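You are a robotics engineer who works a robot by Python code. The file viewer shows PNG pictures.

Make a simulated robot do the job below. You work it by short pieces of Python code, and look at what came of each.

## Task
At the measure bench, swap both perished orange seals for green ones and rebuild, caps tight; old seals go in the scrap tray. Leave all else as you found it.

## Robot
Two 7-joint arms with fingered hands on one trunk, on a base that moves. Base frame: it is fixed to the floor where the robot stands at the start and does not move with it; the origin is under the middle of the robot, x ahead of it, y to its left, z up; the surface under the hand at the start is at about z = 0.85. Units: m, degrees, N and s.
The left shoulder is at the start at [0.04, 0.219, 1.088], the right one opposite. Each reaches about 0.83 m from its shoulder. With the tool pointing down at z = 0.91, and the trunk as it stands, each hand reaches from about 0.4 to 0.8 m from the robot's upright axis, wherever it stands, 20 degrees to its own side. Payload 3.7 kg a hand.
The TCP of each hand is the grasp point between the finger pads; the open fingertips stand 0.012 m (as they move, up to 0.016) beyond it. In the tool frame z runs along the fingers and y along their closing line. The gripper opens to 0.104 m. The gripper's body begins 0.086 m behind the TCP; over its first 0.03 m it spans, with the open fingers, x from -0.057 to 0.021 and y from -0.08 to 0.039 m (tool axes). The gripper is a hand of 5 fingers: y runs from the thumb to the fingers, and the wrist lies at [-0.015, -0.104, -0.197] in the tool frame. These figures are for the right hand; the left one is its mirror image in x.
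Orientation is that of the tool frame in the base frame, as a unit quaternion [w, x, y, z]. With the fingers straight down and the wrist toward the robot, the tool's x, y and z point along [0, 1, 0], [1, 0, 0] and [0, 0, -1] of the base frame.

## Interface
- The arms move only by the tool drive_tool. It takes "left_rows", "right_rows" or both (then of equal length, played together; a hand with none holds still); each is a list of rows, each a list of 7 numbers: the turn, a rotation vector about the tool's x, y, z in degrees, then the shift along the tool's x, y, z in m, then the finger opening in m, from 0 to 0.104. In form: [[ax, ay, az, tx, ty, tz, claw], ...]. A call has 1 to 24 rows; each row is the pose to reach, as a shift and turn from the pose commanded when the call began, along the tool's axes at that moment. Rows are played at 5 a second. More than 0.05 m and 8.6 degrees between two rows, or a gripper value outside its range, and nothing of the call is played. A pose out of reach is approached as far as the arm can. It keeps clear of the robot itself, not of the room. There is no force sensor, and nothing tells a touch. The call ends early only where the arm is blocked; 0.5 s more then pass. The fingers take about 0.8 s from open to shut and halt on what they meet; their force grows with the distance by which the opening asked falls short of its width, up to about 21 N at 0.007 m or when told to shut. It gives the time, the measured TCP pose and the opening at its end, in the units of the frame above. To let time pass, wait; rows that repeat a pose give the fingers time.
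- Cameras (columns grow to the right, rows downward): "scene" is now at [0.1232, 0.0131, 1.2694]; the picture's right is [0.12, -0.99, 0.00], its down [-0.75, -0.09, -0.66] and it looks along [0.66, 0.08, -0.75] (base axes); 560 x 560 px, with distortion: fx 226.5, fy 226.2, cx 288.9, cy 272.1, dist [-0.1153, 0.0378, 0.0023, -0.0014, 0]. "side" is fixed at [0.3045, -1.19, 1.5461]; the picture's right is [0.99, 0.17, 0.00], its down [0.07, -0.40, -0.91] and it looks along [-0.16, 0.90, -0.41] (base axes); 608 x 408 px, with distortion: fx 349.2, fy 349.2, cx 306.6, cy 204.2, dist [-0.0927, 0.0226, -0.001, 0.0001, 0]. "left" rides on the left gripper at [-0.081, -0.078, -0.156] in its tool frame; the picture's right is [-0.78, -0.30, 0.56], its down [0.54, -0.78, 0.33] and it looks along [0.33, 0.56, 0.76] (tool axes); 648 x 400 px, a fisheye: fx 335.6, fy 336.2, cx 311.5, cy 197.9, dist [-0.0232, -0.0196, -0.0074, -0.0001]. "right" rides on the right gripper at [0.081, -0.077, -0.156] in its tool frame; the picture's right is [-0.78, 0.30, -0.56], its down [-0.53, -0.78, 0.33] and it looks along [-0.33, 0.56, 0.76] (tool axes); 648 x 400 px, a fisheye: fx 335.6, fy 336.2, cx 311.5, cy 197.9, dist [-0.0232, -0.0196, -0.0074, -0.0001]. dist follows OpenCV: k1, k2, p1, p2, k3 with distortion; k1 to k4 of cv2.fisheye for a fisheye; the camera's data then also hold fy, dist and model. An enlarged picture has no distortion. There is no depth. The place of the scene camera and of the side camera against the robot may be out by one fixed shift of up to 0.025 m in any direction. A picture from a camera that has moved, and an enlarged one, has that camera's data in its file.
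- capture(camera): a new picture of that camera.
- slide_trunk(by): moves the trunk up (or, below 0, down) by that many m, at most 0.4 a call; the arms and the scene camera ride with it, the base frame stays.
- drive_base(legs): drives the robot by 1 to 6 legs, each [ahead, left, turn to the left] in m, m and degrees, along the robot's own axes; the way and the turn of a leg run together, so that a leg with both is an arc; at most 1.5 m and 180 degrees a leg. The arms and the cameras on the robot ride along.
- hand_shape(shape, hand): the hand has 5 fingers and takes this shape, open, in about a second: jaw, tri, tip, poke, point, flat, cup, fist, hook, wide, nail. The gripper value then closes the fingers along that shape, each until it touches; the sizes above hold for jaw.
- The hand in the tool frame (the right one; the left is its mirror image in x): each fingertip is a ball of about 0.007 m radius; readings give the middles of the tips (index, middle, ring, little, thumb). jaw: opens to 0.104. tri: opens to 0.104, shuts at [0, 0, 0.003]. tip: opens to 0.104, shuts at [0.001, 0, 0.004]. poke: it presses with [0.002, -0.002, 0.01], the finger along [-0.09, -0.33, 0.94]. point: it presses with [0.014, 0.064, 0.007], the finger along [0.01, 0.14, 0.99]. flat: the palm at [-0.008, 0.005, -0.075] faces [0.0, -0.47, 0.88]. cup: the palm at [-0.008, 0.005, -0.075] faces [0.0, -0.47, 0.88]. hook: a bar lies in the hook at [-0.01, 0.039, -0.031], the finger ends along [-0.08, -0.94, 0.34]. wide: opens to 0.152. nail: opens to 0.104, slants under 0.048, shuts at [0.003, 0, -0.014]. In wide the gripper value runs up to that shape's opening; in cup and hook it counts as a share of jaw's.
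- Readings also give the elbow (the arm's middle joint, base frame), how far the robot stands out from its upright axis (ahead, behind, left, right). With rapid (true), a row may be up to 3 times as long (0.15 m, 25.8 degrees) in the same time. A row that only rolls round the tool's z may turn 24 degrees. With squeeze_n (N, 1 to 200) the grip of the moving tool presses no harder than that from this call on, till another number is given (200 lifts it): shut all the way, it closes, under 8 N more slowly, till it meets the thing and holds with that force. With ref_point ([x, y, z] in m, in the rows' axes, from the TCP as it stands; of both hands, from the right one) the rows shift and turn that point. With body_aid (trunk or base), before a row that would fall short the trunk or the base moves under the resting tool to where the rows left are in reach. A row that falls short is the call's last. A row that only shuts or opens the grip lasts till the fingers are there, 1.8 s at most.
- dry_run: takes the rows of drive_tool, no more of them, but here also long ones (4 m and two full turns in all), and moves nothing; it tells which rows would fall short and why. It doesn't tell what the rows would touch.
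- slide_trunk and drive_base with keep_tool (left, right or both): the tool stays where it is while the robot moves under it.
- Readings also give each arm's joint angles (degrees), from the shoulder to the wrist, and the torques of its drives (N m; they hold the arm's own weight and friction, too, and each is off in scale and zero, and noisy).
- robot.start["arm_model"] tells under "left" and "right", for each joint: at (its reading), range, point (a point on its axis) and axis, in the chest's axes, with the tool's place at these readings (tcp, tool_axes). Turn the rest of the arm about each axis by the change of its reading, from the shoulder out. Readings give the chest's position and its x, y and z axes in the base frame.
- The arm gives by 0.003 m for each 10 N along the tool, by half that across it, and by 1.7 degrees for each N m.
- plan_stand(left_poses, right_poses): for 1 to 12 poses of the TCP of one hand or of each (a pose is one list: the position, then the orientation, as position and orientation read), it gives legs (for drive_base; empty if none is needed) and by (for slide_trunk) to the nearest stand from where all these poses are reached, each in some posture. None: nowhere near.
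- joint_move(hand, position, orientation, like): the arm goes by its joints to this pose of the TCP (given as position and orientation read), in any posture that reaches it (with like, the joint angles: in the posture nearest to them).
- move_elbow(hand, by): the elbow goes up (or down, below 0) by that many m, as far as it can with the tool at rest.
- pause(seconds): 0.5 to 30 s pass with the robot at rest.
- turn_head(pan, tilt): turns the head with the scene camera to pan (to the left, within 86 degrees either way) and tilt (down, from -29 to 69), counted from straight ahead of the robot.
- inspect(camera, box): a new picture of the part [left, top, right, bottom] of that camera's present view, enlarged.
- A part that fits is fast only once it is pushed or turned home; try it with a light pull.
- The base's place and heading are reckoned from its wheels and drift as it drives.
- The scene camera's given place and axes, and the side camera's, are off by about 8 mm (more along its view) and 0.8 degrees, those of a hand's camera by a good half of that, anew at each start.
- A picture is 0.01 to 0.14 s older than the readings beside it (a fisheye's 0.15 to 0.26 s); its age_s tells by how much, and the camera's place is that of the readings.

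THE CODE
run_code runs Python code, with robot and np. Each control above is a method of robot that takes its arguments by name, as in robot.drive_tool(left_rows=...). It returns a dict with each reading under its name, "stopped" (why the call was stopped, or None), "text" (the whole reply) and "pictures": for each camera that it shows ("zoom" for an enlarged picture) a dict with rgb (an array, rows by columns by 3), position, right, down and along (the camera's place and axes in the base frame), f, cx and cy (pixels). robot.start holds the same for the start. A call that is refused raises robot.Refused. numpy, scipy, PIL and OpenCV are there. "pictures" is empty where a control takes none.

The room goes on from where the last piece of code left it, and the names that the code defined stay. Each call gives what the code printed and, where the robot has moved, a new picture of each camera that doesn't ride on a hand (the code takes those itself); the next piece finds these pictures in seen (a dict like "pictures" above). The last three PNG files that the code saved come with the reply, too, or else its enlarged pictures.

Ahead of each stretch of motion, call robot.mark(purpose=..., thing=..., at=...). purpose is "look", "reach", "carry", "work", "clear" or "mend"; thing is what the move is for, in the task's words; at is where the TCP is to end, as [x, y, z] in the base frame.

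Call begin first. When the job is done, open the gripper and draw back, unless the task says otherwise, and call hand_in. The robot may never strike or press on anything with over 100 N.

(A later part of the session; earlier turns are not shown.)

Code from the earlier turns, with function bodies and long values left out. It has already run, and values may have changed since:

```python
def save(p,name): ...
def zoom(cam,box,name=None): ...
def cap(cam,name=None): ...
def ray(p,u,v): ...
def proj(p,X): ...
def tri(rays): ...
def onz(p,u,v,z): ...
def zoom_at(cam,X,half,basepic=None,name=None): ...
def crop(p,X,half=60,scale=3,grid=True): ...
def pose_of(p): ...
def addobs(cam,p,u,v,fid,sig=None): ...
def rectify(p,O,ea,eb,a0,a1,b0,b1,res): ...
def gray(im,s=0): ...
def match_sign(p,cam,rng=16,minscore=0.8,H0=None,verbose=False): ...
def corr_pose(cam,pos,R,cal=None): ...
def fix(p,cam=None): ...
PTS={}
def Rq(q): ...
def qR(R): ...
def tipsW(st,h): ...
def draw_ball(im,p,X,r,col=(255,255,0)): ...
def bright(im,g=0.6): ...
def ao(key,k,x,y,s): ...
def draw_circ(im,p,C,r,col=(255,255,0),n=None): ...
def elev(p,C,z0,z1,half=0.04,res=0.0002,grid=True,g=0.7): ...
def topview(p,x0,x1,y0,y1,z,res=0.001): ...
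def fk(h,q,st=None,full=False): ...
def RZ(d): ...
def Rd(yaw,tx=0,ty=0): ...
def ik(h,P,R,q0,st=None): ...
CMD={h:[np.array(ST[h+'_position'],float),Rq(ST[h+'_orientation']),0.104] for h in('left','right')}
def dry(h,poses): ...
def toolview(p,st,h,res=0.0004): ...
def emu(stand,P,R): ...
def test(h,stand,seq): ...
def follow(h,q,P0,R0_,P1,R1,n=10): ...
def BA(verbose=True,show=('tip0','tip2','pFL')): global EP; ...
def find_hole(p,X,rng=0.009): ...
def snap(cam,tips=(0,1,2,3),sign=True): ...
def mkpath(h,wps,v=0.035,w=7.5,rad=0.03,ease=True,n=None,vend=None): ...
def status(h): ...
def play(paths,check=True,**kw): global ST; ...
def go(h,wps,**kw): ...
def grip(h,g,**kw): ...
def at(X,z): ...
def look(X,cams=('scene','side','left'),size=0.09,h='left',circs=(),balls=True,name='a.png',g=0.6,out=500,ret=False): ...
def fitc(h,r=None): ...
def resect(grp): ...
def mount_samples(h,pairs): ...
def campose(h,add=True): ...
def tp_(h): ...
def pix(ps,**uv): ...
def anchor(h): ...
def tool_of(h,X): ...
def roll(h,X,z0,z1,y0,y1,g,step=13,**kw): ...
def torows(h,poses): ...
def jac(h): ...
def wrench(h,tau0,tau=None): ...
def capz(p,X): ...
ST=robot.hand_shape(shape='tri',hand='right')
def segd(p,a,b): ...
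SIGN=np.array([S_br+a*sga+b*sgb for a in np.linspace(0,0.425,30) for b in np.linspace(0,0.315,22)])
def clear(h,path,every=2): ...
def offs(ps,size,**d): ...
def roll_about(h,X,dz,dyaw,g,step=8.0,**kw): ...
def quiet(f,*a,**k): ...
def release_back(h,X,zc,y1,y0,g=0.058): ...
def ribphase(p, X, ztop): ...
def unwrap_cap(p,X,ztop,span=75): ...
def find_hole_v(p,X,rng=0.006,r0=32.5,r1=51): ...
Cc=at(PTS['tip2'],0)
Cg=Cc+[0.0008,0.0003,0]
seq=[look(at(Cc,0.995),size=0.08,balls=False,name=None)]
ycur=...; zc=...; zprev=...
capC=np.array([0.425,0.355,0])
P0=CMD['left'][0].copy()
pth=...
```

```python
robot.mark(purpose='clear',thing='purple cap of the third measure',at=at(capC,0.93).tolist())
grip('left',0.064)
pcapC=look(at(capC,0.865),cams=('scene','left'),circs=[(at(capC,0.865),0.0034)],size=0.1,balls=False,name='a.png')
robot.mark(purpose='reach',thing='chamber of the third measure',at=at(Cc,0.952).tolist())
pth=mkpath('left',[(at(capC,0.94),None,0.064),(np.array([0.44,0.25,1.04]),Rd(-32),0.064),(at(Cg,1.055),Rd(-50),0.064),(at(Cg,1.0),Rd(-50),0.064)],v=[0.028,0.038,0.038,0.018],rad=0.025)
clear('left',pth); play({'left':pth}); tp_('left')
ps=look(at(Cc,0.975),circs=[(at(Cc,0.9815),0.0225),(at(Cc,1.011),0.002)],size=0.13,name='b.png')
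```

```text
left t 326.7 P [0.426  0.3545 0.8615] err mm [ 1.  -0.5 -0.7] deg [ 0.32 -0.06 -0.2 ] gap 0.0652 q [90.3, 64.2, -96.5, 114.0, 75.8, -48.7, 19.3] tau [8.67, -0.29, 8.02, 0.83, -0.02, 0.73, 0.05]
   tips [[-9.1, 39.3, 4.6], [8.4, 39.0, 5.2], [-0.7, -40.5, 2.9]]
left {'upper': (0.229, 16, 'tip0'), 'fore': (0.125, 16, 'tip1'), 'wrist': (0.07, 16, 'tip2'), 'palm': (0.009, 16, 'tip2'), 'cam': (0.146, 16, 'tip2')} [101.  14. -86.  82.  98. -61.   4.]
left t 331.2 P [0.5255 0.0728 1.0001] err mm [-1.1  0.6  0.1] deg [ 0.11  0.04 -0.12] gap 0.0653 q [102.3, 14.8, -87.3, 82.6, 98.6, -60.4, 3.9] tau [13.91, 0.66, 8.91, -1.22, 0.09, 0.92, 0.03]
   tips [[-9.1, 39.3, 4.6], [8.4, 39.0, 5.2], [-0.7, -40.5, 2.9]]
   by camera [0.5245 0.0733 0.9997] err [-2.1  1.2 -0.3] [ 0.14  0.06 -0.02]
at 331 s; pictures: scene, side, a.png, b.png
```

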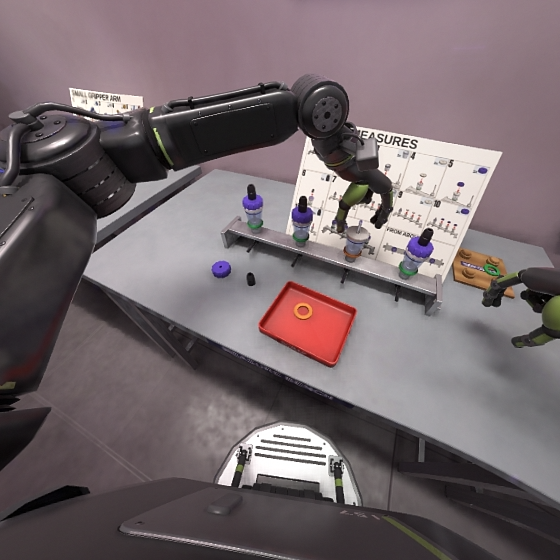

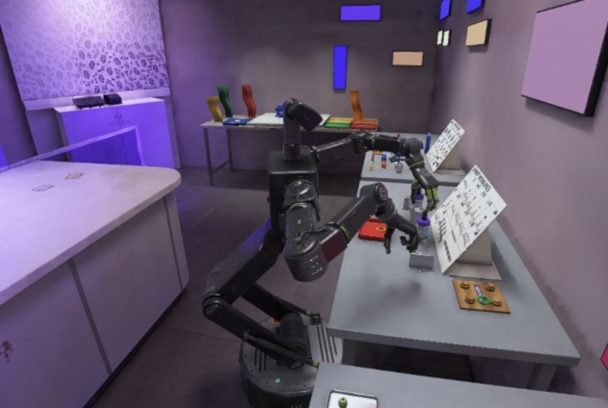

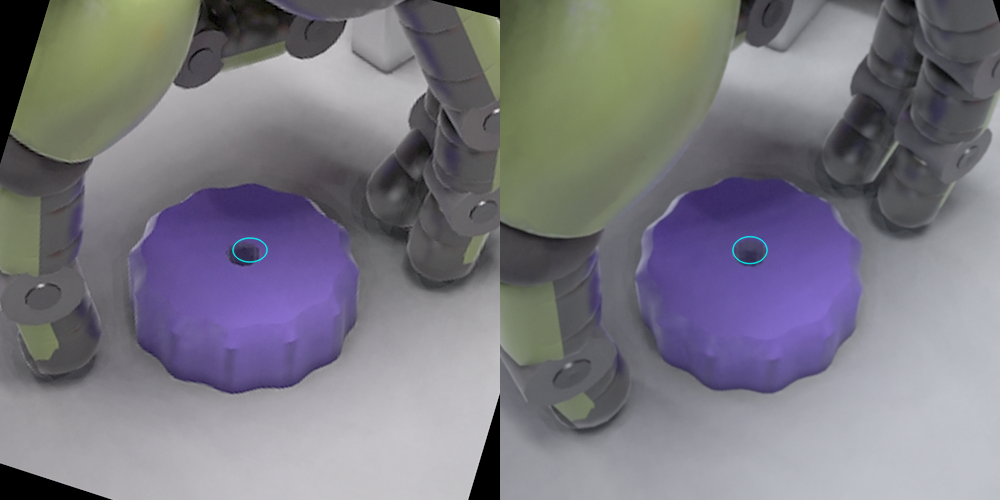

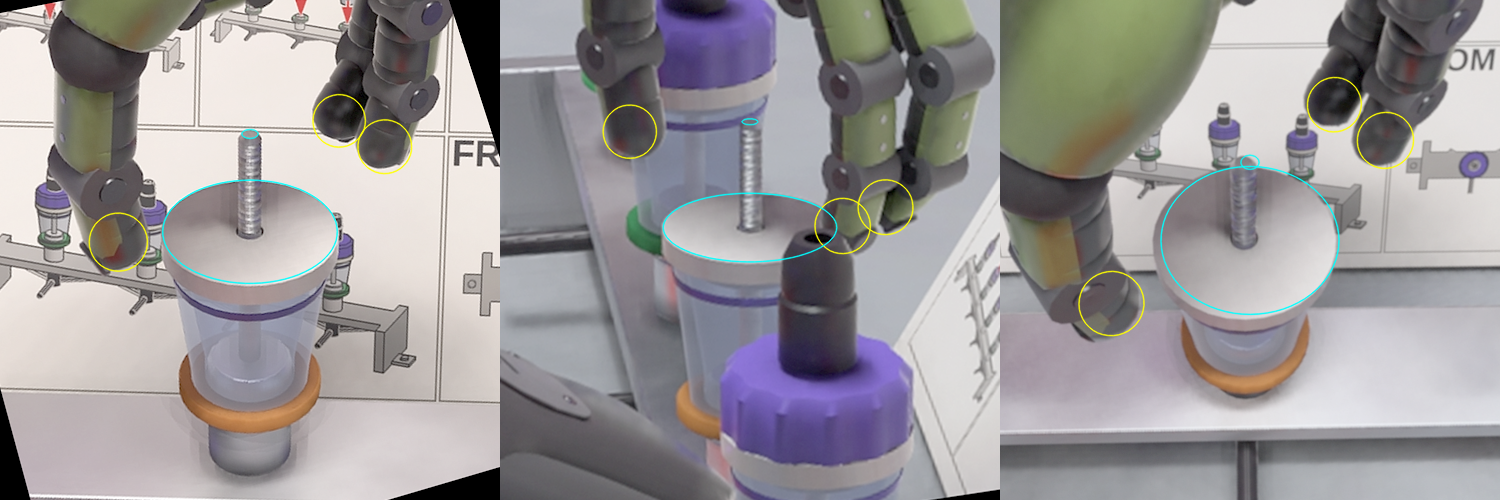

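```python
pth=mkpath('left',[(at(Cg,0.952),None,0.064)],v=0.015); clear('left',pth); play({'left':pth}); tfree=ST['left_joint torques']
grip('left',0.0,squeeze_n=8); fitc('left')
chC0=look(at(Cc,0.965),size=0.1,name='a.png',balls=False)
robot.mark(purpose='carry',thing='chamber and washer of the third measure',at=[0.45,0.33,1.06])
go('left',[(at(Cg,0.974),None,0.0)],v=0.008); fitc('left'); wrench('left',tfree)
chC1=look(at(Cc,0.98),size=0.1,name='b.png',balls=False)
```

```text
left {'upper': (0.221, 4, 'tip0'), 'fore': (0.081, 4, 'tip1'), 'wrist': (0.032, 4, 'tip2'), 'palm': (-0.021, 4, 'tip2'), 'cam': (0.114, 4, 'tip2')} [ 98.  16. -90.  85.  95. -56.   5.]
left t 332.6 P [0.5258 0.0729 0.9521] err mm [-0.8  0.7  0.1] deg [ 0.11  0.04 -0.12] gap 0.0653 q [97.5, 15.5, -89.6, 85.1, 93.7, -56.2, 5.3] tau [13.73, 1.09, 9.09, -0.12, 0.05, 1.12, 0.06]
   tips [[-9.1, 39.3, 4.6], [8.4, 39.0, 5.2], [-0.7, -40.5, 2.9]]
left t 334.7 P [0.5259 0.0729 0.9521] err mm [-0.7  0.7  0.1] deg [ 0.11  0.04 -0.12] gap 0.027 q [97.5, 15.5, -89.6, 85.1, 93.7, -56.2, 5.3] tau [14.15, 0.47, 9.44, -0.57, 0.09, 0.65, -0.04]
   tips [[-9.0, 20.6, 4.4], [8.8, 20.1, 4.3], [0.1, -23.7, 2.7]]
   grip centre tool mm [-0.7 -0.8] radius 15.9 world [0.5249 0.0731 0.9483]
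left t 336.2 P [0.5258 0.0718 0.9732] err mm [-0.8 -0.4 -0.8] deg [ 0.22  0.08 -0.12] gap 0.0272 q [100.3, 15.2, -89.2, 84.0, 96.8, -57.7, 4.6] tau [14.27, 0.44, 9.37, -1.15, 0.02, 1.04, -0.03]
   tips [[-9.1, 18.5, 3.7], [7.8, 20.1, 4.5], [0.1, -23.7, 2.7]]
   grip centre tool mm [ 1.3 -1.3] radius 15.4 world [0.5259 0.0737 0.9696]
   hand exerts F [1.3 0.6 1.3] M [ 0.07  0.29 -0.19]
at 336 s; pictures: scene, side, a.png, b.png
```

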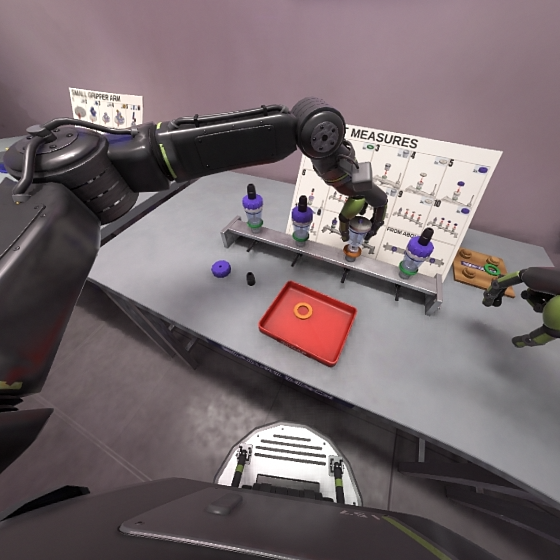

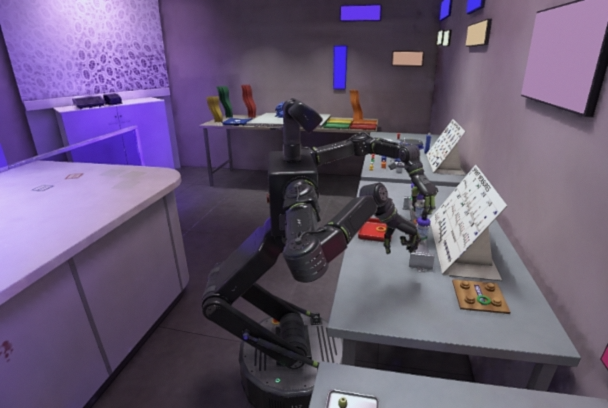

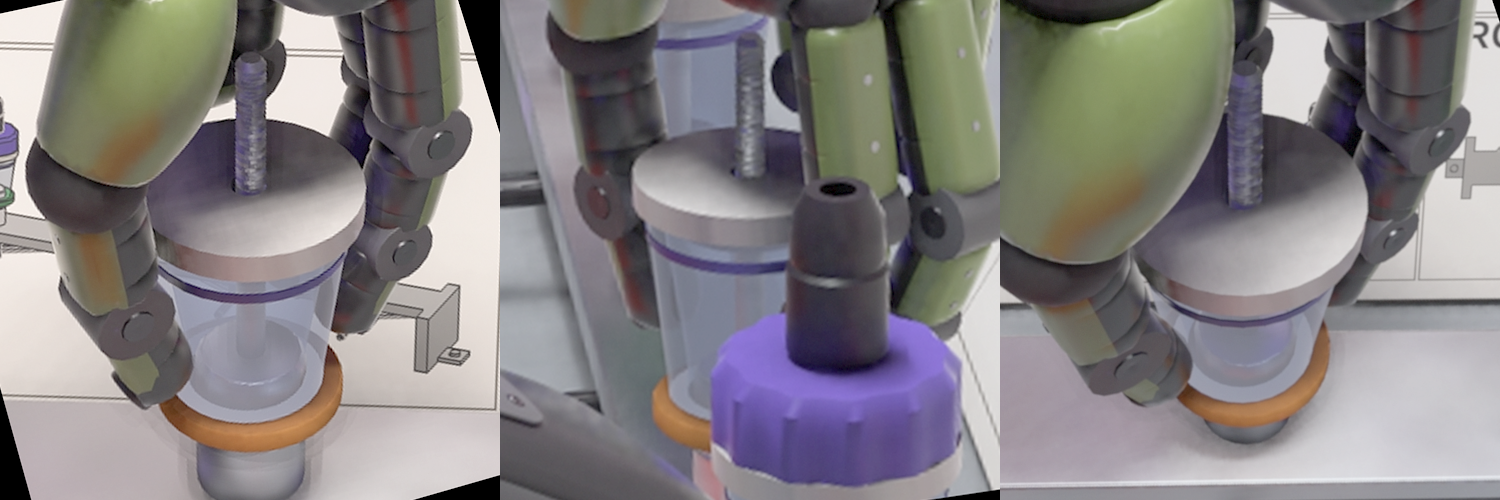

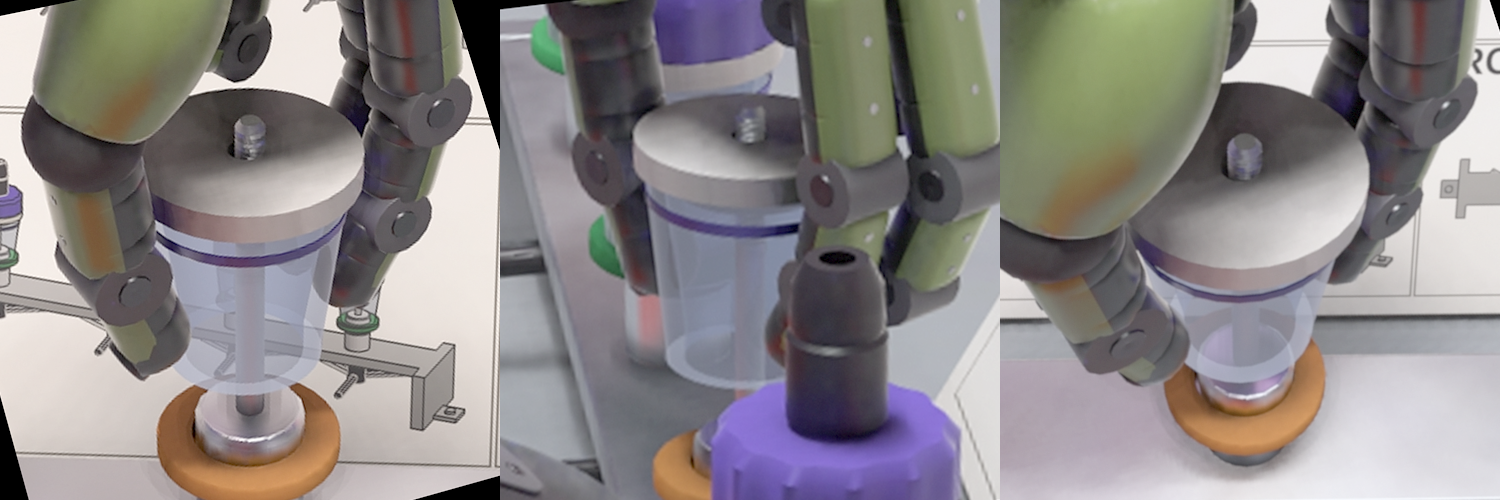

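```python
OBST=np.vstack([SIGN]+[[at(PTS['tip%d'%i],z) for z in ((1.03,1.0) if i!=2 else (0.93,0.92))] for i in range(4)])
holdC=np.array([0.44,0.35,1.07])
robot.mark(purpose='reach',thing='orange seal of the third measure',at=at(Cc,0.936).tolist())
pl=mkpath('left',[(at(Cg,0.99),None,0),(at(Cg,1.07),None,0),(holdC,None,0)],v=[0.007,0.014,0.027],rad=0.012)
Cr=Cc+[0.0003,-0.0008,0]
pr=mkpath('right',[(np.array([0.44,-0.16,1.06]),Rd(20),0.058),(at(Cr,1.08)+[-0.005,-0.02,0],Rd(20),0.058),(at(Cr,1.035),Rd(20),0.058)],v=[0.03,0.035,0.018],rad=0.035)
pr=[tuple(CMD['right'])]*10+pr; print(len(pl),len(pr)); clear('right',pr+[(at(Cr,0.935),Rd(20),0.058)])
play({'left':pl,'right':pr}); tp_('right')
ps=look(at(Cc,0.985),cams=('scene','side','right'),h='right',circs=[(at(Cc,0.9325),0.019),(at(Cc,1.011),0.002)],size=0.16,name='b.png')
ps2=look(holdC+[0,0,0.015],cams=('scene','left'),size=0.1,balls=False,name='a.png')
```

```text
21 25
right {'upper': (0.208, 25, 'tip3'), 'fore': (0.083, 25, 'tip3'), 'wrist': (0.057, 25, 'tip3'), 'palm': (0.04, 25, 'tip2'), 'cam': (0.118, 25, 'tip1')} [ 100.   35.  -94.  112. -117.   78. -104.]
left t 343.3 P [0.4405 0.349  1.0703] err mm [ 0.5 -1.   0.3] deg [ 0.    0.   -0.12] gap 0.0272 q [104.8, 52.4, -77.3, 89.0, 114.6, -80.6, -23.7] tau [11.08, -2.81, 8.64, -0.75, 0.36, 1.02, 0.05]
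   tips [[-9.1, 18.5, 3.7], [8.7, 19.3, 4.1], [0.1, -23.7, 2.7]]
right t 343.3 P [0.526  0.0717 1.0333] err mm [-0.1  0.6 -1.7] deg [-0.13 -0.19  0.2 ] gap 0.0573 q [108.6, 34.4, -85.3, 106.8, -105.5, 86.1, -112.1] tau [12.71, -0.32, 8.38, -0.09, -0.51, -0.3, -0.08]
   tips [[8.4, 36.5, 4.1], [-9.0, 36.6, 4.5], [-0.3, -36.8, 3.5]]
   by camera [0.5246 0.0718 1.0347] err [-1.5  0.8 -0.3] [-0.18 -0.08  0.19]
at 343 s; pictures: scene, side, b.png, a.png
```

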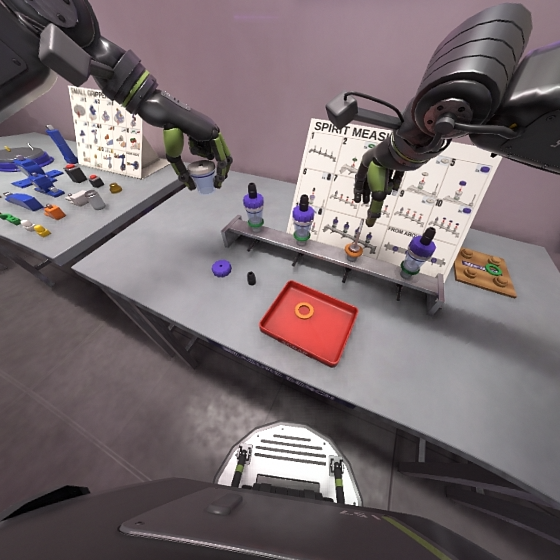

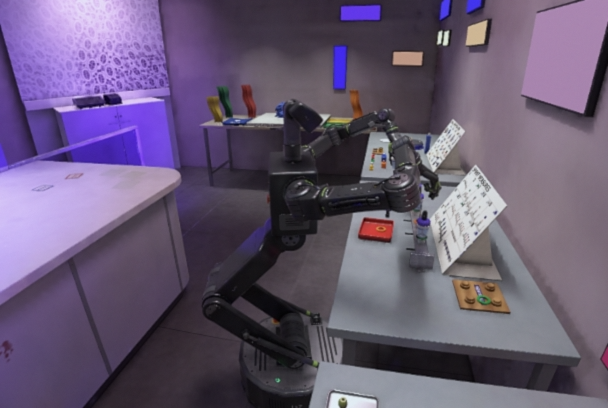

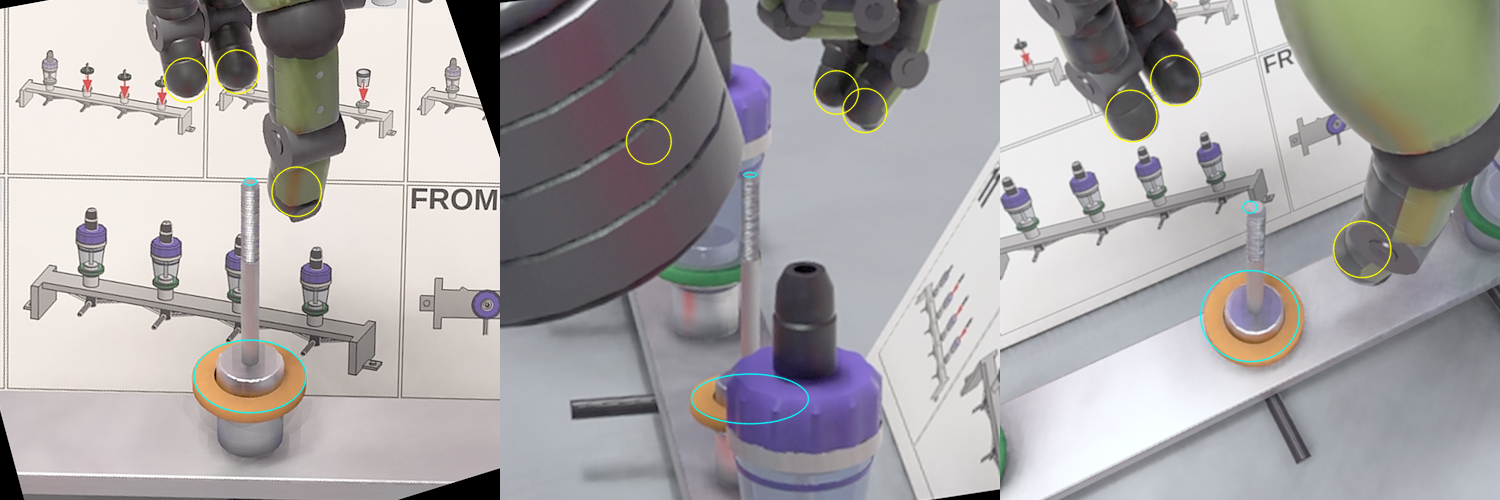

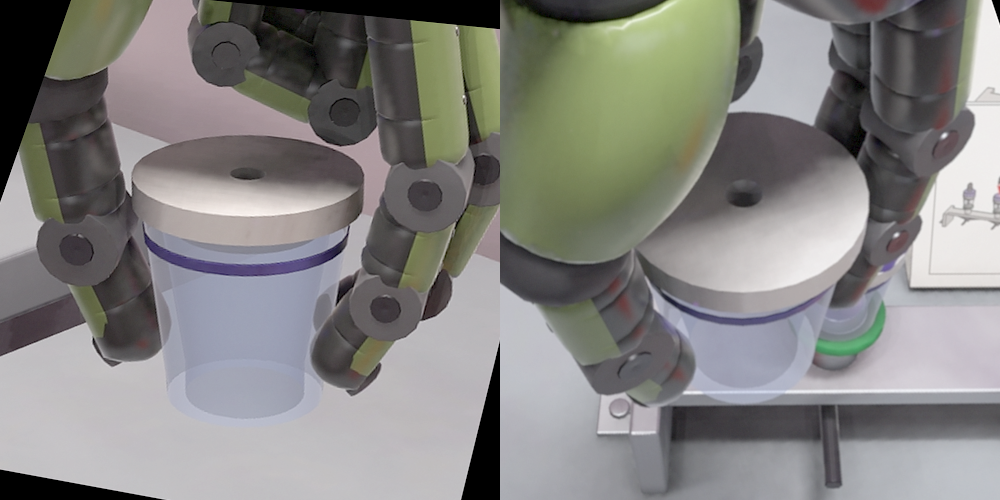

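```python
go('right',[(at(Cr,0.96),None,0.058),(at(Cr,0.9356),None,0.058)],v=[0.02,0.008]); tp_('right'); tfreeR=ST['right_joint torques']
ps=look(at(Cc,0.94),cams=('scene','left','right'),h='right',size=0.09,name='a.png')
grip('right',0.0,squeeze_n=7); fitc('right')
robot.mark(purpose='carry',thing='orange seal of the third measure',at=[0.378,0.07,0.869])
go('right',[(at(Cr,0.956),None,0.0)],v=0.006); fitc('right'); wrench('right',tfreeR)
ps=look(at(Cc,0.95),cams=('scene','left','right'),h='right',size=0.08,balls=False,name='b.png')
```

```text
right t 345.5 P [0.5276 0.0704 0.9347] err mm [ 1.5 -0.7 -0.9] deg [-0.13 -0.19  0.2 ] gap 0.0573 q [99.6, 36.2, -92.8, 112.8, -117.6, 78.8, -104.8] tau [12.73, 0.44, 8.41, 0.81, -0.63, -0.21, -0.07]
   tips [[8.4, 36.5, 4.1], [-9.0, 36.6, 4.5], [-0.3, -36.8, 3.5]]
   by camera [0.526  0.073  0.9342] err [-0.1  1.9 -1.4] [-0.21 -0.2   0.18]
right t 347.0 P [0.5277 0.0702 0.9349] err mm [ 1.6 -0.9 -0.7] deg [-0.13 -0.19  0.11] gap 0.0328 q [99.6, 36.2, -92.8, 112.8, -117.6, 78.8, -104.9] tau [12.46, -0.17, 8.01, 0.68, -0.59, -0.25, -0.07]
   tips [[8.4, 22.8, 3.9], [-8.6, 22.3, 3.7], [0.6, -24.7, 2.7]]
   grip centre tool mm [ 0.6 -0.3] radius 17.4 world [0.5272 0.0706 0.9315]
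right t 348.3 P [0.5243 0.0711 0.955 ] err mm [-1.8  0.  -1. ] deg [-0.13 -0.19  0.2 ] gap 0.031 q [101.5, 36.0, -91.3, 112.2, -114.9, 80.3, -106.1] tau [13.36, 0.41, 8.17, 0.87, -0.6, -0.09, -0.07]
   tips [[8.8, 22.5, 3.9], [-9.6, 21.1, 4.7], [0.6, -24.7, 2.7]]
   grip centre tool mm [ 1.3 -0.5] radius 17.2 world [0.5234 0.0721 0.9512]
   hand exerts F [-0.5 -0.6  0.7] M [-0.02 -0.02 -0.04]
at 348 s; pictures: scene, side, a.png, b.png
```

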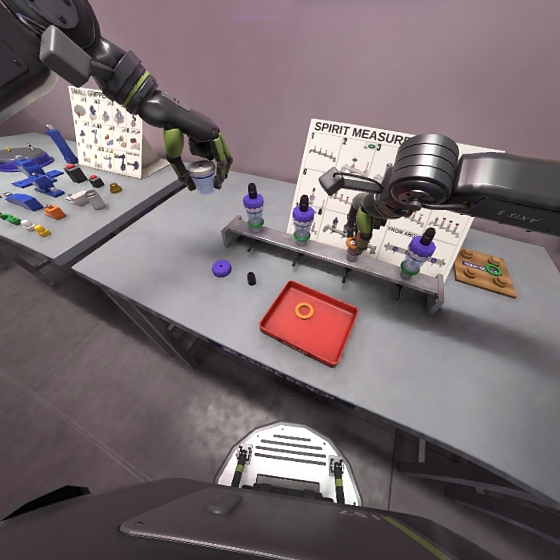

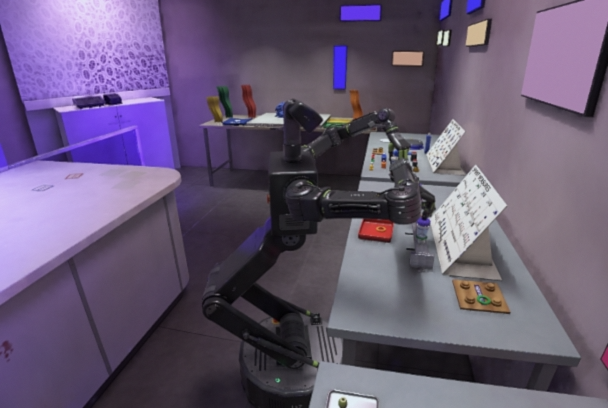

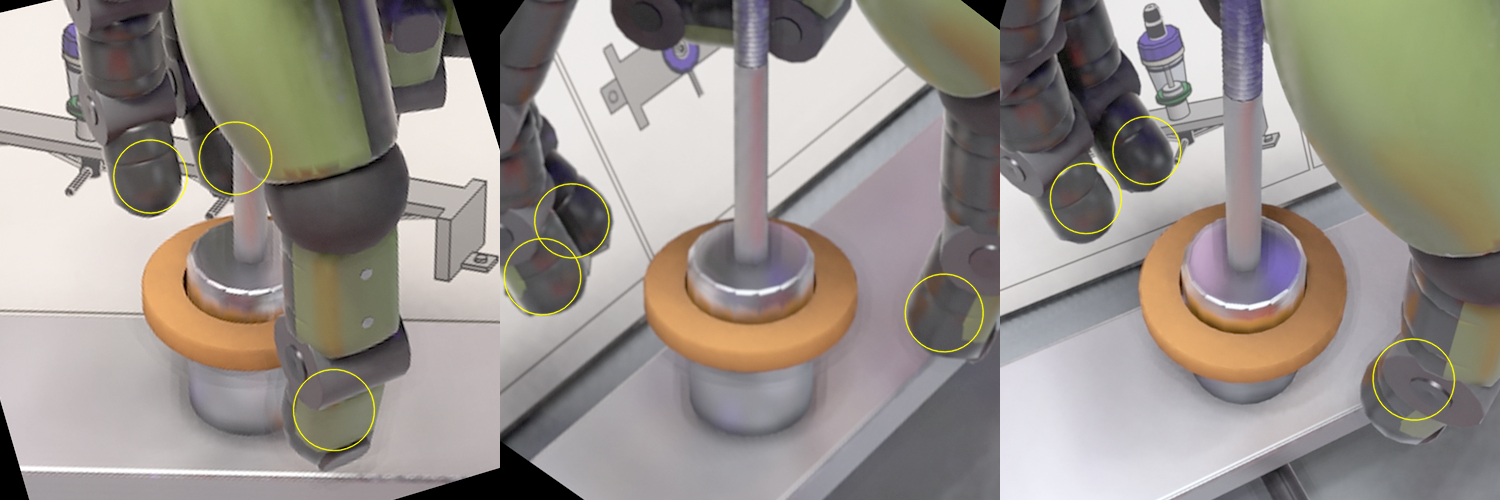

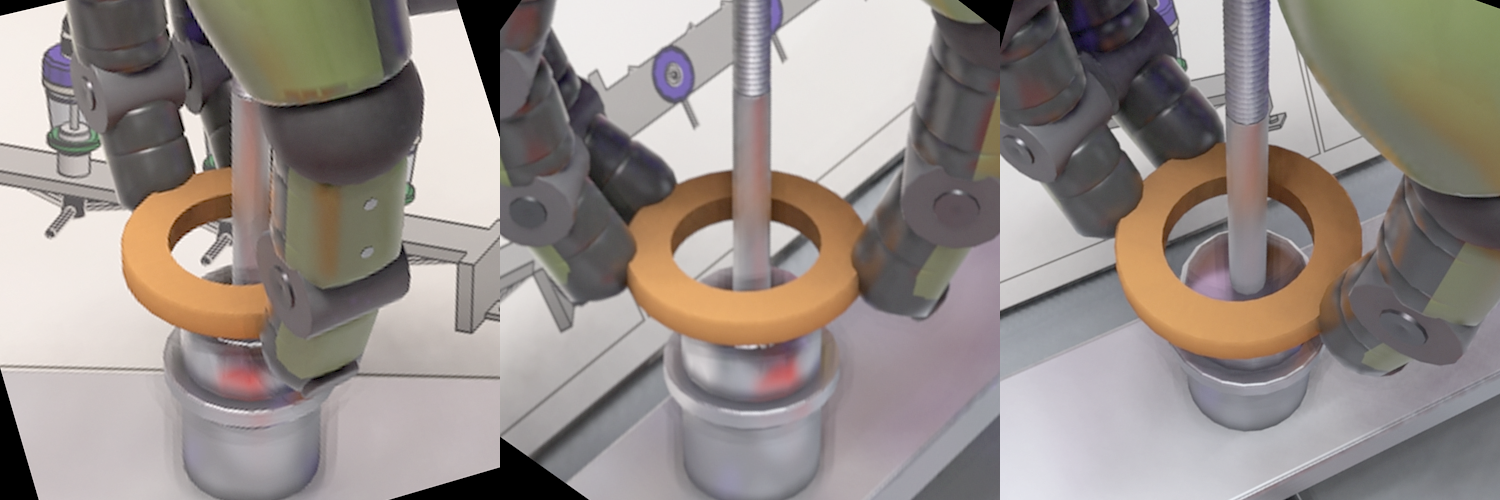

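```python
T2=np.array([0.372,0.08,0])
pth=mkpath('right',[(at(Cr,1.03),None,0),(at(Cr,1.058),None,0),(np.array([0.42,0.076,1.04]),Rd(35),0),(at(T2,0.94),Rd(35),0),(at(T2,0.869),Rd(35),0)],v=[0.016,0.025,0.035,0.035,0.018],rad=0.025)
if play({'right':pth}):
    tp_('right')
    robot.mark(purpose='clear',thing='orange seal of the third measure',at=at(T2,0.95).tolist())
    grip('right',0.054)
ps=look(at(T2,0.86),cams=('scene','right'),h='right',size=0.14,balls=False,name='a.png')
ring2=np.array([0.6804,-0.2941,0])+(PTS['pBR']-[0.714,-0.3036,0.8734])*[1,1,0]; print(ring2,PTS['pBR'],PTS['pFR'],PTS['bBR'],PTS['bFR'])
p2=look(at(ring2,0.863),cams=('scene','side'),size=0.12,balls=False,circs=[(at(ring2,0.8635),0.0193),(at(ring2,0.8635),0.012)],name='b.png')
```

```text
right t 352.3 P [0.3713 0.0788 0.868 ] err mm [-0.7 -1.2 -1. ] deg [-0.15 -0.05 -0.18] gap 0.0322 q [92.9, 32.4, -98.1, 138.5, -130.5, 83.1, -89.0] tau [11.41, -0.08, 6.94, 1.78, -0.56, 0.09, -0.1]
   tips [[9.2, 21.6, 2.5], [-8.8, 20.0, 4.3], [0.6, -25.2, 2.8]]
   by camera [0.3712 0.0806 0.8686] err [-0.8  0.6 -0.4] [-0.21  0.16 -0.1 ]
right t 353.8 P [0.3716 0.0789 0.8685] err mm [-0.4 -1.1 -0.5] deg [-0.15 -0.05 -0.18] gap 0.0538 q [93.0, 32.4, -98.0, 138.5, -130.5, 83.1, -89.0] tau [10.38, 0.22, 7.09, 1.85, -0.52, 0.04, -0.15]
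   tips [[9.6, 34.0, 3.5], [-8.9, 33.9, 4.0], [-0.2, -35.6, 3.2]]
[ 0.6846 -0.2899  0.    ] [ 0.7182 -0.2994  0.8718] [ 0.6426 -0.297   0.872 ] [ 0.7493 -0.3339  0.8579] [ 0.6103 -0.3304  0.8569]
at 354 s; pictures: scene, side, a.png, b.png
```

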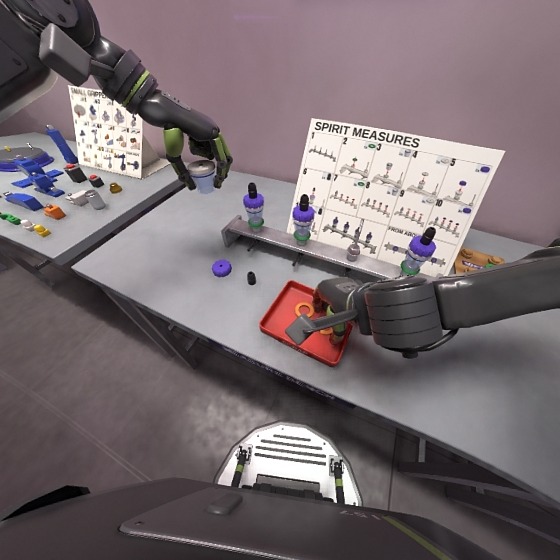

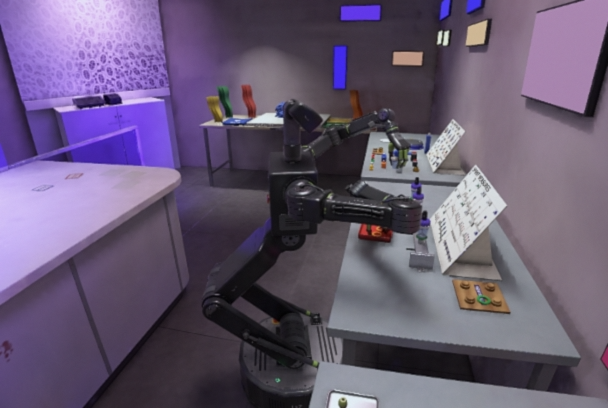

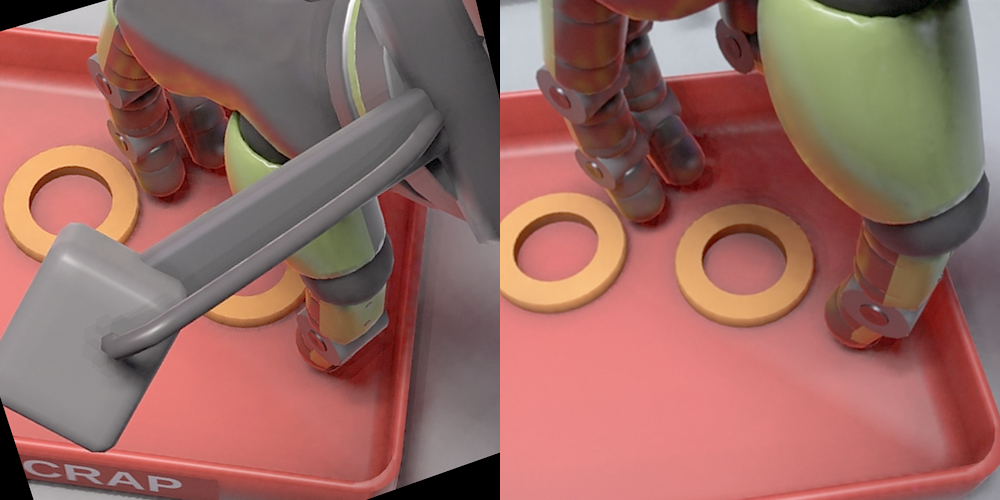

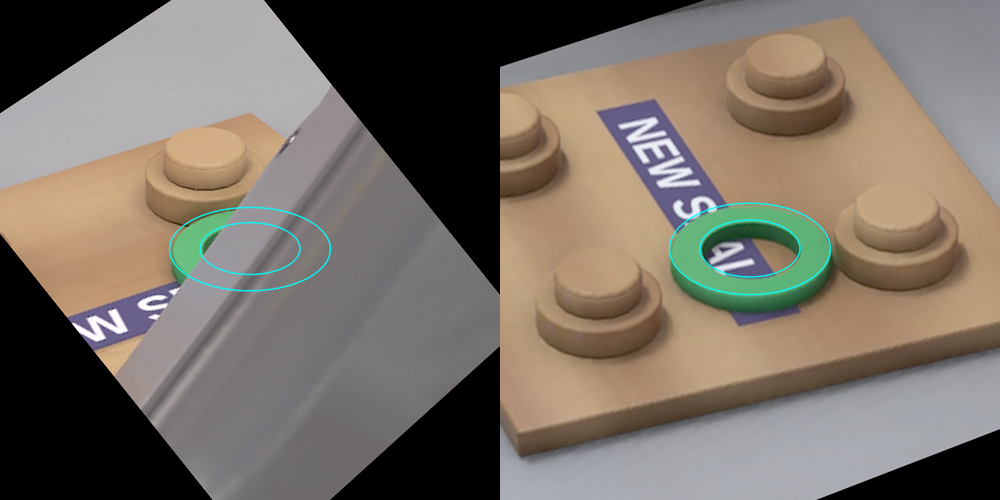

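```python
ring2=np.array([0.6848,-0.2899,0])
q=np.array(ST['right_joint angles'],float); Pp,Rp=CMD['right'][:2]
for P,R in [(at(T2,0.97),Rd(35)),(np.array([0.45,-0.2,1.02]),Rd(10)),(np.array([0.60,-0.33,1.0]),Rd(0))]:
    q,e=follow('right',q,Pp,Rp,P,R); Pp,Rp=P,R; pts=fk('right',q,full=True)[2]; f=pts[5]-pts[4]; f/=np.linalg.norm(f)
    print(q.round(0),round(e,2),'forearm az/el',np.degrees(np.arctan2(f[1],f[0])).round(0),np.degrees(np.arcsin(f[2])).round(0),'elbow',pts[3])
for yaw in (58,65,75):
    for q0 in ([85,70,-95,60,0,-40,-50],[70,60,-60,55,60,-60,-55]):
        qq,e=ik('right',at(ring2,0.869),Rd(yaw),np.array(q0,float)); print(yaw,qq.round(0),round(e,2),fk('right',qq,full=True)[2][3])
res=[]
for yaw in (0,15,30,45):
    for pit in (20,30,40,50):
        w=[(at(T2,0.97),Rd(35),0.054),(np.array([0.45,-0.2,1.02]),Rd(10),0.054),(np.array([0.64,-0.33,1.0]),Rd(yaw-25,-pit),0.054),(np.array([0.66,-0.31,1.0]),Rd(yaw+30,-pit),0.054),(at(ring2,0.95),Rd(62),0.054),(at(ring2,0.868),Rd(62),0.054)]
        t=dry('right',w).split('\n')[0]; print(yaw,pit,t[:110])
print(Rd(0,-30)@[0,0.6,0.8])
```

```text
[ 105.   33.  -85.  136. -109.   86.  -95.] 0.0 forearm az/el 118.0 -0.0 elbow [ 0.4179 -0.2587  1.1618]
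[ 119.   88.  -87.  135.  -96.   89. -128.] 0.0 forearm az/el 67.0 21.0 elbow [ 0.2293 -0.4753  1.1039]
[ 112.   85.  -94.   99. -103.   76. -150.] 0.0 forearm az/el 30.0 18.0 elbow [ 0.246  -0.4686  1.1047]
58 [ 69.  60. -54.  53. 101. -75. -56.] 0.0 [ 0.3504 -0.3897  1.0351]
58 [ 65.  58. -46.  53.  96. -78. -55.] 0.0 [ 0.3517 -0.3853  1.0244]
65 [ 69.  56. -49.  47.  98. -82. -65.] 0.0 [ 0.3634 -0.3736  1.0312]
65 [ 67.  55. -44.  47.  95. -84. -64.] 0.0 [ 0.3643 -0.371   1.0261]
75 [ 72.  49. -42.  35.  91. -92. -78.] 0.01 [ 0.3849 -0.3443  1.0342]
75 [ 72.  49. -43.  35.  93. -92. -78.] 0.01 [ 0.3847 -0.3451  1.0354]
0 20 right hand would fall short: row 4, 5, 6 (row 4: joint 7 at its end (1 is at the shoulder); short by 0.006 m a
0 30 right hand would fall short: row 4, 5, 6 (row 4: joint 7 at its end (1 is at the shoulder); short by 0.006 m a
0 40 right hand would fall short: row 3 (row 3: joint 5 at its end (1 is at the shoulder); short by 0.011 m and 3.0
0 50 right hand would fall short: row 3, 4 (row 3: joint 5 at its end (1 is at the shoulder); short by 0.053 m and 
15 20 right hand would fall short: row 4, 5, 6 (row 4: joint 7 at its end (1 is at the shoulder); short by 0.013 m a
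15 30 right hand would fall short: row 4, 5, 6 (row 4: joint 7 at its end (1 is at the shoulder); short by 0.013 m a
15 40 every row is in reach
15 50 right hand would fall short: row 3, 4 (row 3: joint 5 at its end (1 is at the shoulder); short by 0.042 m and 
30 20 right hand would fall short: row 4, 5, 6 (row 4: joint 7 at its end (1 is at the shoulder); short by 0.021 m a
30 30 right hand would fall short: row 4, 5, 6 (row 4: joint 7 at its end (1 is at the shoulder); short by 0.021 m a
30 40 every row is in reach
30 50 every row is in reach
45 20 right hand would fall short: row 3, 4, 5, 6 (row 3: joint 7 at its end (1 is at the shoulder); short by 0.024 
45 30 right hand would fall short: row 3, 4, 5, 6 (row 3: joint 7 at its end (1 is at the shoulder); short by 0.02 m
45 40 every row is in reach
45 50 right hand would fall short: row 4, 5 (row 4: joint 1 at its end (1 is at the shoulder); short by 0.003 m and 
[ 0.9196  0.     -0.3928]
at 354 s; pictures: scene, side
```

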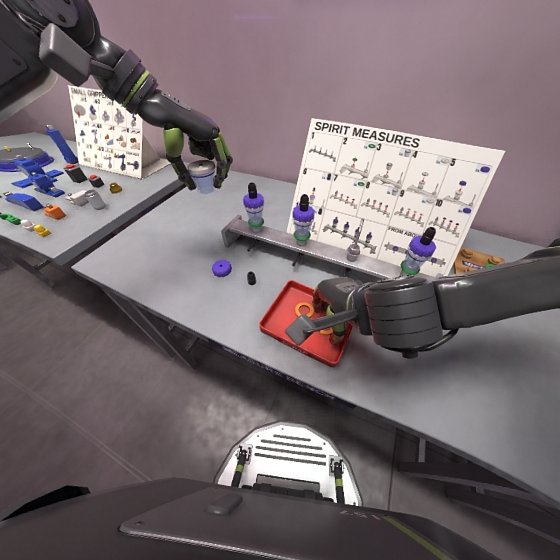

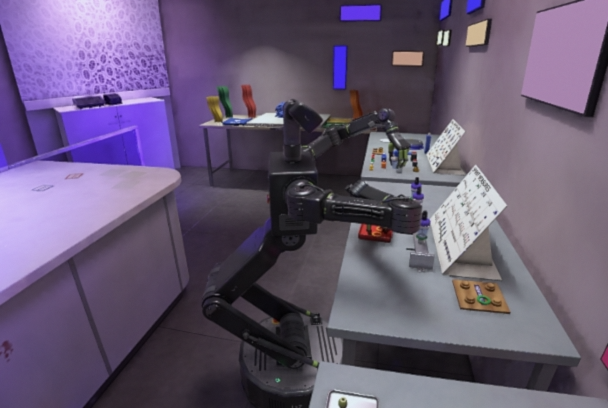

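```python
YW=63
w=[(at(T2,0.965),Rd(35),0.054),(np.array([0.46,-0.18,1.02]),Rd(15,-18),0.054),(np.array([0.64,-0.33,1.0]),Rd(10,-43),0.054),(np.array([0.665,-0.31,1.0]),Rd(60,-42),0.054),(at(ring2,0.94),Rd(YW),0.054),(at(ring2,0.895),Rd(YW),0.054)]
pth=mkpath('right',w,v=[0.03,0.042,0.04,0.035,0.03,0.016],rad=0.04,w=7.6); print(len(pth))
t=dry('right',pth[1::2]+[pth[-1],(at(ring2,0.868),Rd(YW),0.054)]).split('\n')[0]; print(t)
clear('right',pth)
if 'short' not in t:
    robot.mark(purpose='reach',thing='green seal lying on the board',at=at(ring2,0.87).tolist())
    play({'right':pth}); tp_('right')
    ps=look(at(ring2,0.875),cams=('scene','side','right'),h='right',size=0.12,circs=[(at(ring2,0.8633),0.0193),(at(ring2,0.8633),0.012)],name='b.png')
```

```text
33
right hand would fall short: row 3, 4, 5, 6, 7, 8 (row 3: joint 4 at its end (1 is at the shoulder); short by 0.02 m and 2.0 degrees; another posture of the arm reaches the last pose; with body_aid the robot looks for a place from which the rows are in reach)
right {'upper': (0.178, 0, 'tip3'), 'fore': (0.133, 0, 'tip3'), 'wrist': (0.129, 32, 'sign'), 'palm': (0.059, 6, 'tip3'), 'cam': (0.16, 32, 'sign')} [ -60.  142.   -7.   49. -152.  -64.  -97.]
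at 354 s; pictures: scene, side
```

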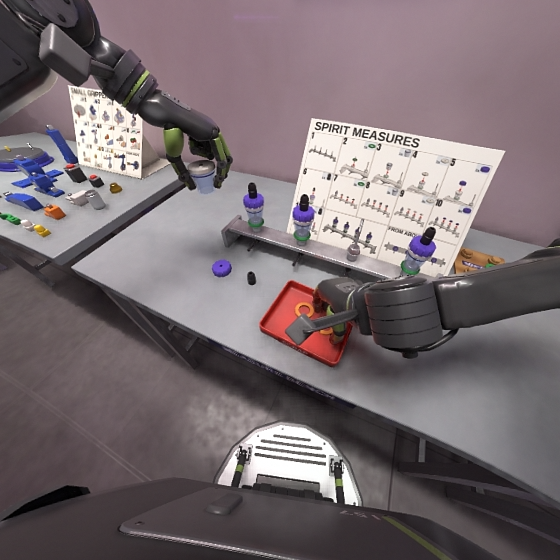

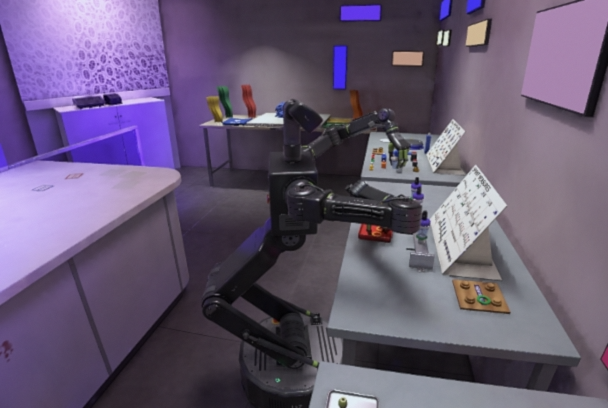

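```python
cands={}
for nm,(y3,y4,pit,x3) in {'a':(5,60,42,0.66),'b':(10,60,44,0.68),'c':(20,62,42,0.68),'d':(0,55,40,0.68),'e':(15,60,38,0.68)}.items():
    w=[(at(T2,0.965),Rd(35),0.054),(np.array([0.48,-0.2,1.02]),Rd(10),0.054),(np.array([x3,-0.33,1.0]),Rd(y3,-pit),0.054),(np.array([0.68,-0.31,0.99]),Rd(y4,-pit),0.054),(at(ring2,0.94),Rd(YW),0.054),(at(ring2,0.895),Rd(YW),0.054)]
    pth=mkpath('right',w,v=[0.03,0.042,0.04,0.035,0.03,0.016],rad=0.04,w=7.6); cands[nm]=pth
    print(nm,len(pth),dry('right',pth[1::2]+[pth[-1],(at(ring2,0.868),Rd(YW),0.054)]).split('\n')[0][:140])
    q=np.array(ST['right_joint angles'],float); out=[]
    for P,R,g in pth:
        q,e=ik('right',P,R,q); out.append(np.r_[q.round(0),fk('right',q,full=True)[2][3][2].round(2)])
    if nm in 'bd': print(np.array(out)[10::2])
```

```text
a 34 every row is in reach
b 34 every row is in reach
[[ 109.     83.    -81.    131.    -99.     87.   -129.      1.11]
 [ 106.     92.    -84.    127.   -110.     70.   -138.      1.09]
 [ 102.     97.    -91.    120.   -122.     46.   -139.      1.08]
 [ 101.     96.   -101.    107.   -144.     21.   -125.      1.08]
 [  29.     97.    -38.     96.   -162.     -4.   -104.      1.12]
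 [ -13.    100.     -3.     82.   -161.    -29.   -104.      1.13]
 [ -43.    109.     14.     64.   -150.    -56.   -108.      1.15]
 [ -55.    117.     16.     51.   -149.    -71.   -106.      1.16]
 [ -52.    125.      9.     51.   -156.    -67.   -100.      1.19]
 [ -53.    133.      3.     50.   -162.    -66.    -93.      1.2 ]
 [ -56.    140.     -1.     48.   -162.    -66.    -91.      1.21]
 [ -59.    139.      0.     49.   -161.    -63.    -93.      1.19]]
c 32 right hand would fall short: row 9 (row 9: joint 7 at its end (1 is at the shoulder); short by 0.031 m and 9.0 degrees; another posture of t
d 34 every row is in reach
[[ 109.     84.    -81.    130.    -99.     87.   -129.      1.11]
 [ 106.     91.    -84.    127.   -112.     73.   -134.      1.09]
 [ 102.     94.    -90.    121.   -128.     54.   -131.      1.09]
 [  98.     93.    -96.    110.   -152.     36.   -114.      1.09]
 [  94.     93.    -95.    102.   -133.     17.   -136.      1.09]
 [  -6.    108.    -15.     91.   -137.    -17.   -119.      1.18]
 [ -26.    113.     -5.     76.   -142.    -43.   -112.      1.19]
 [ -45.    119.      4.     59.   -142.    -64.   -109.      1.18]
 [ -47.    128.     -2.     56.   -147.    -64.   -103.      1.21]
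 [ -51.    137.     -5.     51.   -152.    -66.    -97.      1.22]
 [ -56.    142.     -7.     48.   -155.    -67.    -94.      1.21]
 [ -59.    141.     -6.     49.   -154.    -65.    -96.      1.2 ]]
e 32 right hand would fall short: row 9 (row 9: joint 7 at its end (1 is at the shoulder); short by 0.014 m and 4.0 degrees; another posture of t
at 354 s; pictures: scene, side
```

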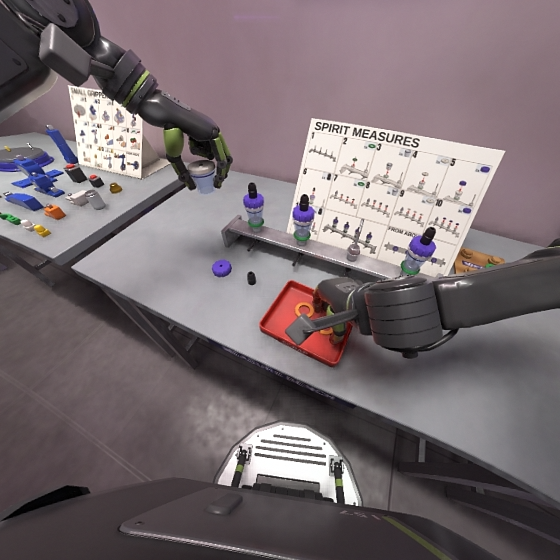

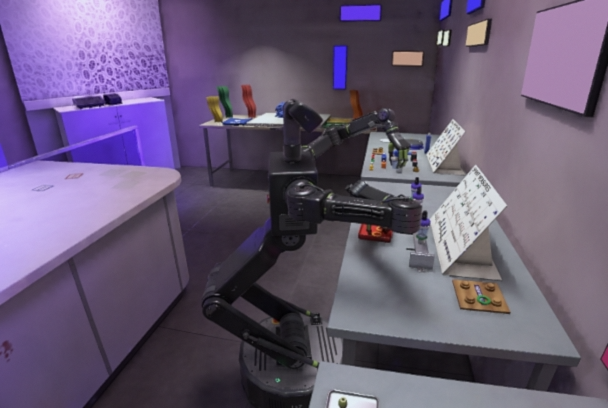

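```python
def sweep(h,qa,qb,n=21):
    worst={}; tr=[]; s=1 if h=='right' else -1
    for t in np.linspace(0,1,n):
        q=qa+(qb-qa)*t; P,R,pts=fk(h,q,full=True); tr.append(P)
        segs={'fore':(pts[3],pts[5],0.055),'wrist':(pts[5],P+R@[-0.015*s,-0.055,-0.13],0.045),'palm':(P+R@[-0.018*s,-0.04,-0.11],P+R@[-0.018*s,0.02,-0.07],0.04),'fing':(P+R@[0,0.03,-0.06],P,0.045),'cam':(P+R@[0.081*s,-0.077,-0.156],P+R@[0.085*s,-0.085,-0.17],0.022)}
        for nme,(a,b,r) in segs.items():
            tt=np.clip((OBST-a)@(b-a)/((b-a)@(b-a)),0,1); d=np.linalg.norm(OBST-a-tt[:,None]*(b-a),axis=1).min()-r
            worst[nme]=round(float(min(worst.get(nme,9),d)),3)
    return worst,np.array(tr)
for W,Ry in [((0.50,-0.25,1.0),10),((0.56,-0.33,0.97),5),((0.46,-0.18,1.0),15)]:
    q,_=follow('right',np.array(ST['right_joint angles'],float),*CMD['right'][:2],at(T2,0.97),Rd(35)); q,_=follow('right',q,at(T2,0.97),Rd(35),np.array(W),Rd(Ry))
    for E in [at(ring2,0.95),at(ring2,0.95)+[-0.03,-0.04,0]]:
        qb,e=ik('right',E,Rd(YW),np.array([85,65,-70,55,100,-70,-60.])); wv,tr=sweep('right',q,qb)
        print(W,q.round(0),qb.round(0),round(e,2),wv,'\n',tr[::4].round(2).tolist(),'len',np.linalg.norm(np.diff(tr,axis=0),axis=1).sum().round(2))
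```

```text
(0.5, -0.25, 1.0) [ 107.   92.  -82.  125.  -99.   81. -142.] [ 87.  59. -69.  47. 108. -84. -59.] 0.0 {'fore': 0.178, 'wrist': 0.131, 'palm': 0.071, 'fing': 0.049, 'cam': 0.173} 
 [[0.5, -0.25, 1.0], [0.53, -0.11, 1.13], [0.65, -0.17, 1.31], [0.79, -0.36, 1.27], [0.8, -0.41, 1.06], [0.68, -0.29, 0.95]] len 1.13
(0.5, -0.25, 1.0) [ 107.   92.  -82.  125.  -99.   81. -142.] [ 86.  66. -68.  53. 110. -85. -60.] 0.0 {'fore': 0.219, 'wrist': 0.176, 'palm': 0.108, 'fing': 0.054, 'cam': 0.194} 
 [[0.5, -0.25, 1.0], [0.53, -0.11, 1.13], [0.64, -0.19, 1.3], [0.77, -0.39, 1.26], [0.77, -0.45, 1.05], [0.65, -0.33, 0.95]] len 1.12
(0.56, -0.33, 0.97) [ 102.   93.  -87.  109. -102.   72. -153.] [ 87.  59. -69.  47. 108. -84. -59.] 0.0 {'fore': 0.178, 'wrist': 0.131, 'palm': 0.071, 'fing': 0.046, 'cam': 0.176} 
 [[0.56, -0.33, 0.97], [0.63, -0.19, 1.11], [0.72, -0.26, 1.27], [0.8, -0.43, 1.23], [0.79, -0.44, 1.03], [0.68, -0.29, 0.95]] len 1.05
(0.56, -0.33, 0.97) [ 102.   93.  -87.  109. -102.   72. -153.] [ 86.  66. -68.  53. 110. -85. -60.] 0.0 {'fore': 0.225, 'wrist': 0.176, 'palm': 0.093, 'fing': 0.051, 'cam': 0.211} 
 [[0.56, -0.33, 0.97], [0.62, -0.2, 1.11], [0.71, -0.28, 1.27], [0.78, -0.46, 1.22], [0.76, -0.48, 1.03], [0.65, -0.33, 0.95]] len 1.05
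(0.46, -0.18, 1.0) [ 108.   86.  -81.  135.  -99.   84. -130.] [ 87.  59. -69.  47. 108. -84. -59.] 0.0 {'fore': 0.168, 'wrist': 0.131, 'palm': 0.067, 'fing': 0.036, 'cam': 0.168} 
 [[0.46, -0.18, 1.0], [0.47, -0.04, 1.13], [0.61, -0.1, 1.31], [0.78, -0.3, 1.28], [0.8, -0.38, 1.06], [0.68, -0.29, 0.95]] len 1.18
(0.46, -0.18, 1.0) [ 108.   86.  -81.  135.  -99.   84. -130.] [ 86.  66. -68.  53. 110. -85. -60.] 0.0 {'fore': 0.199, 'wrist': 0.157, 'palm': 0.069, 'fing': 0.038, 'cam': 0.192} 
 [[0.46, -0.18, 1.0], [0.46, -0.05, 1.12], [0.6, -0.11, 1.31], [0.76, -0.32, 1.28], [0.77, -0.42, 1.06], [0.65, -0.33, 0.95]] len 1.17
at 354 s; pictures: none, as the robot has not moved
```

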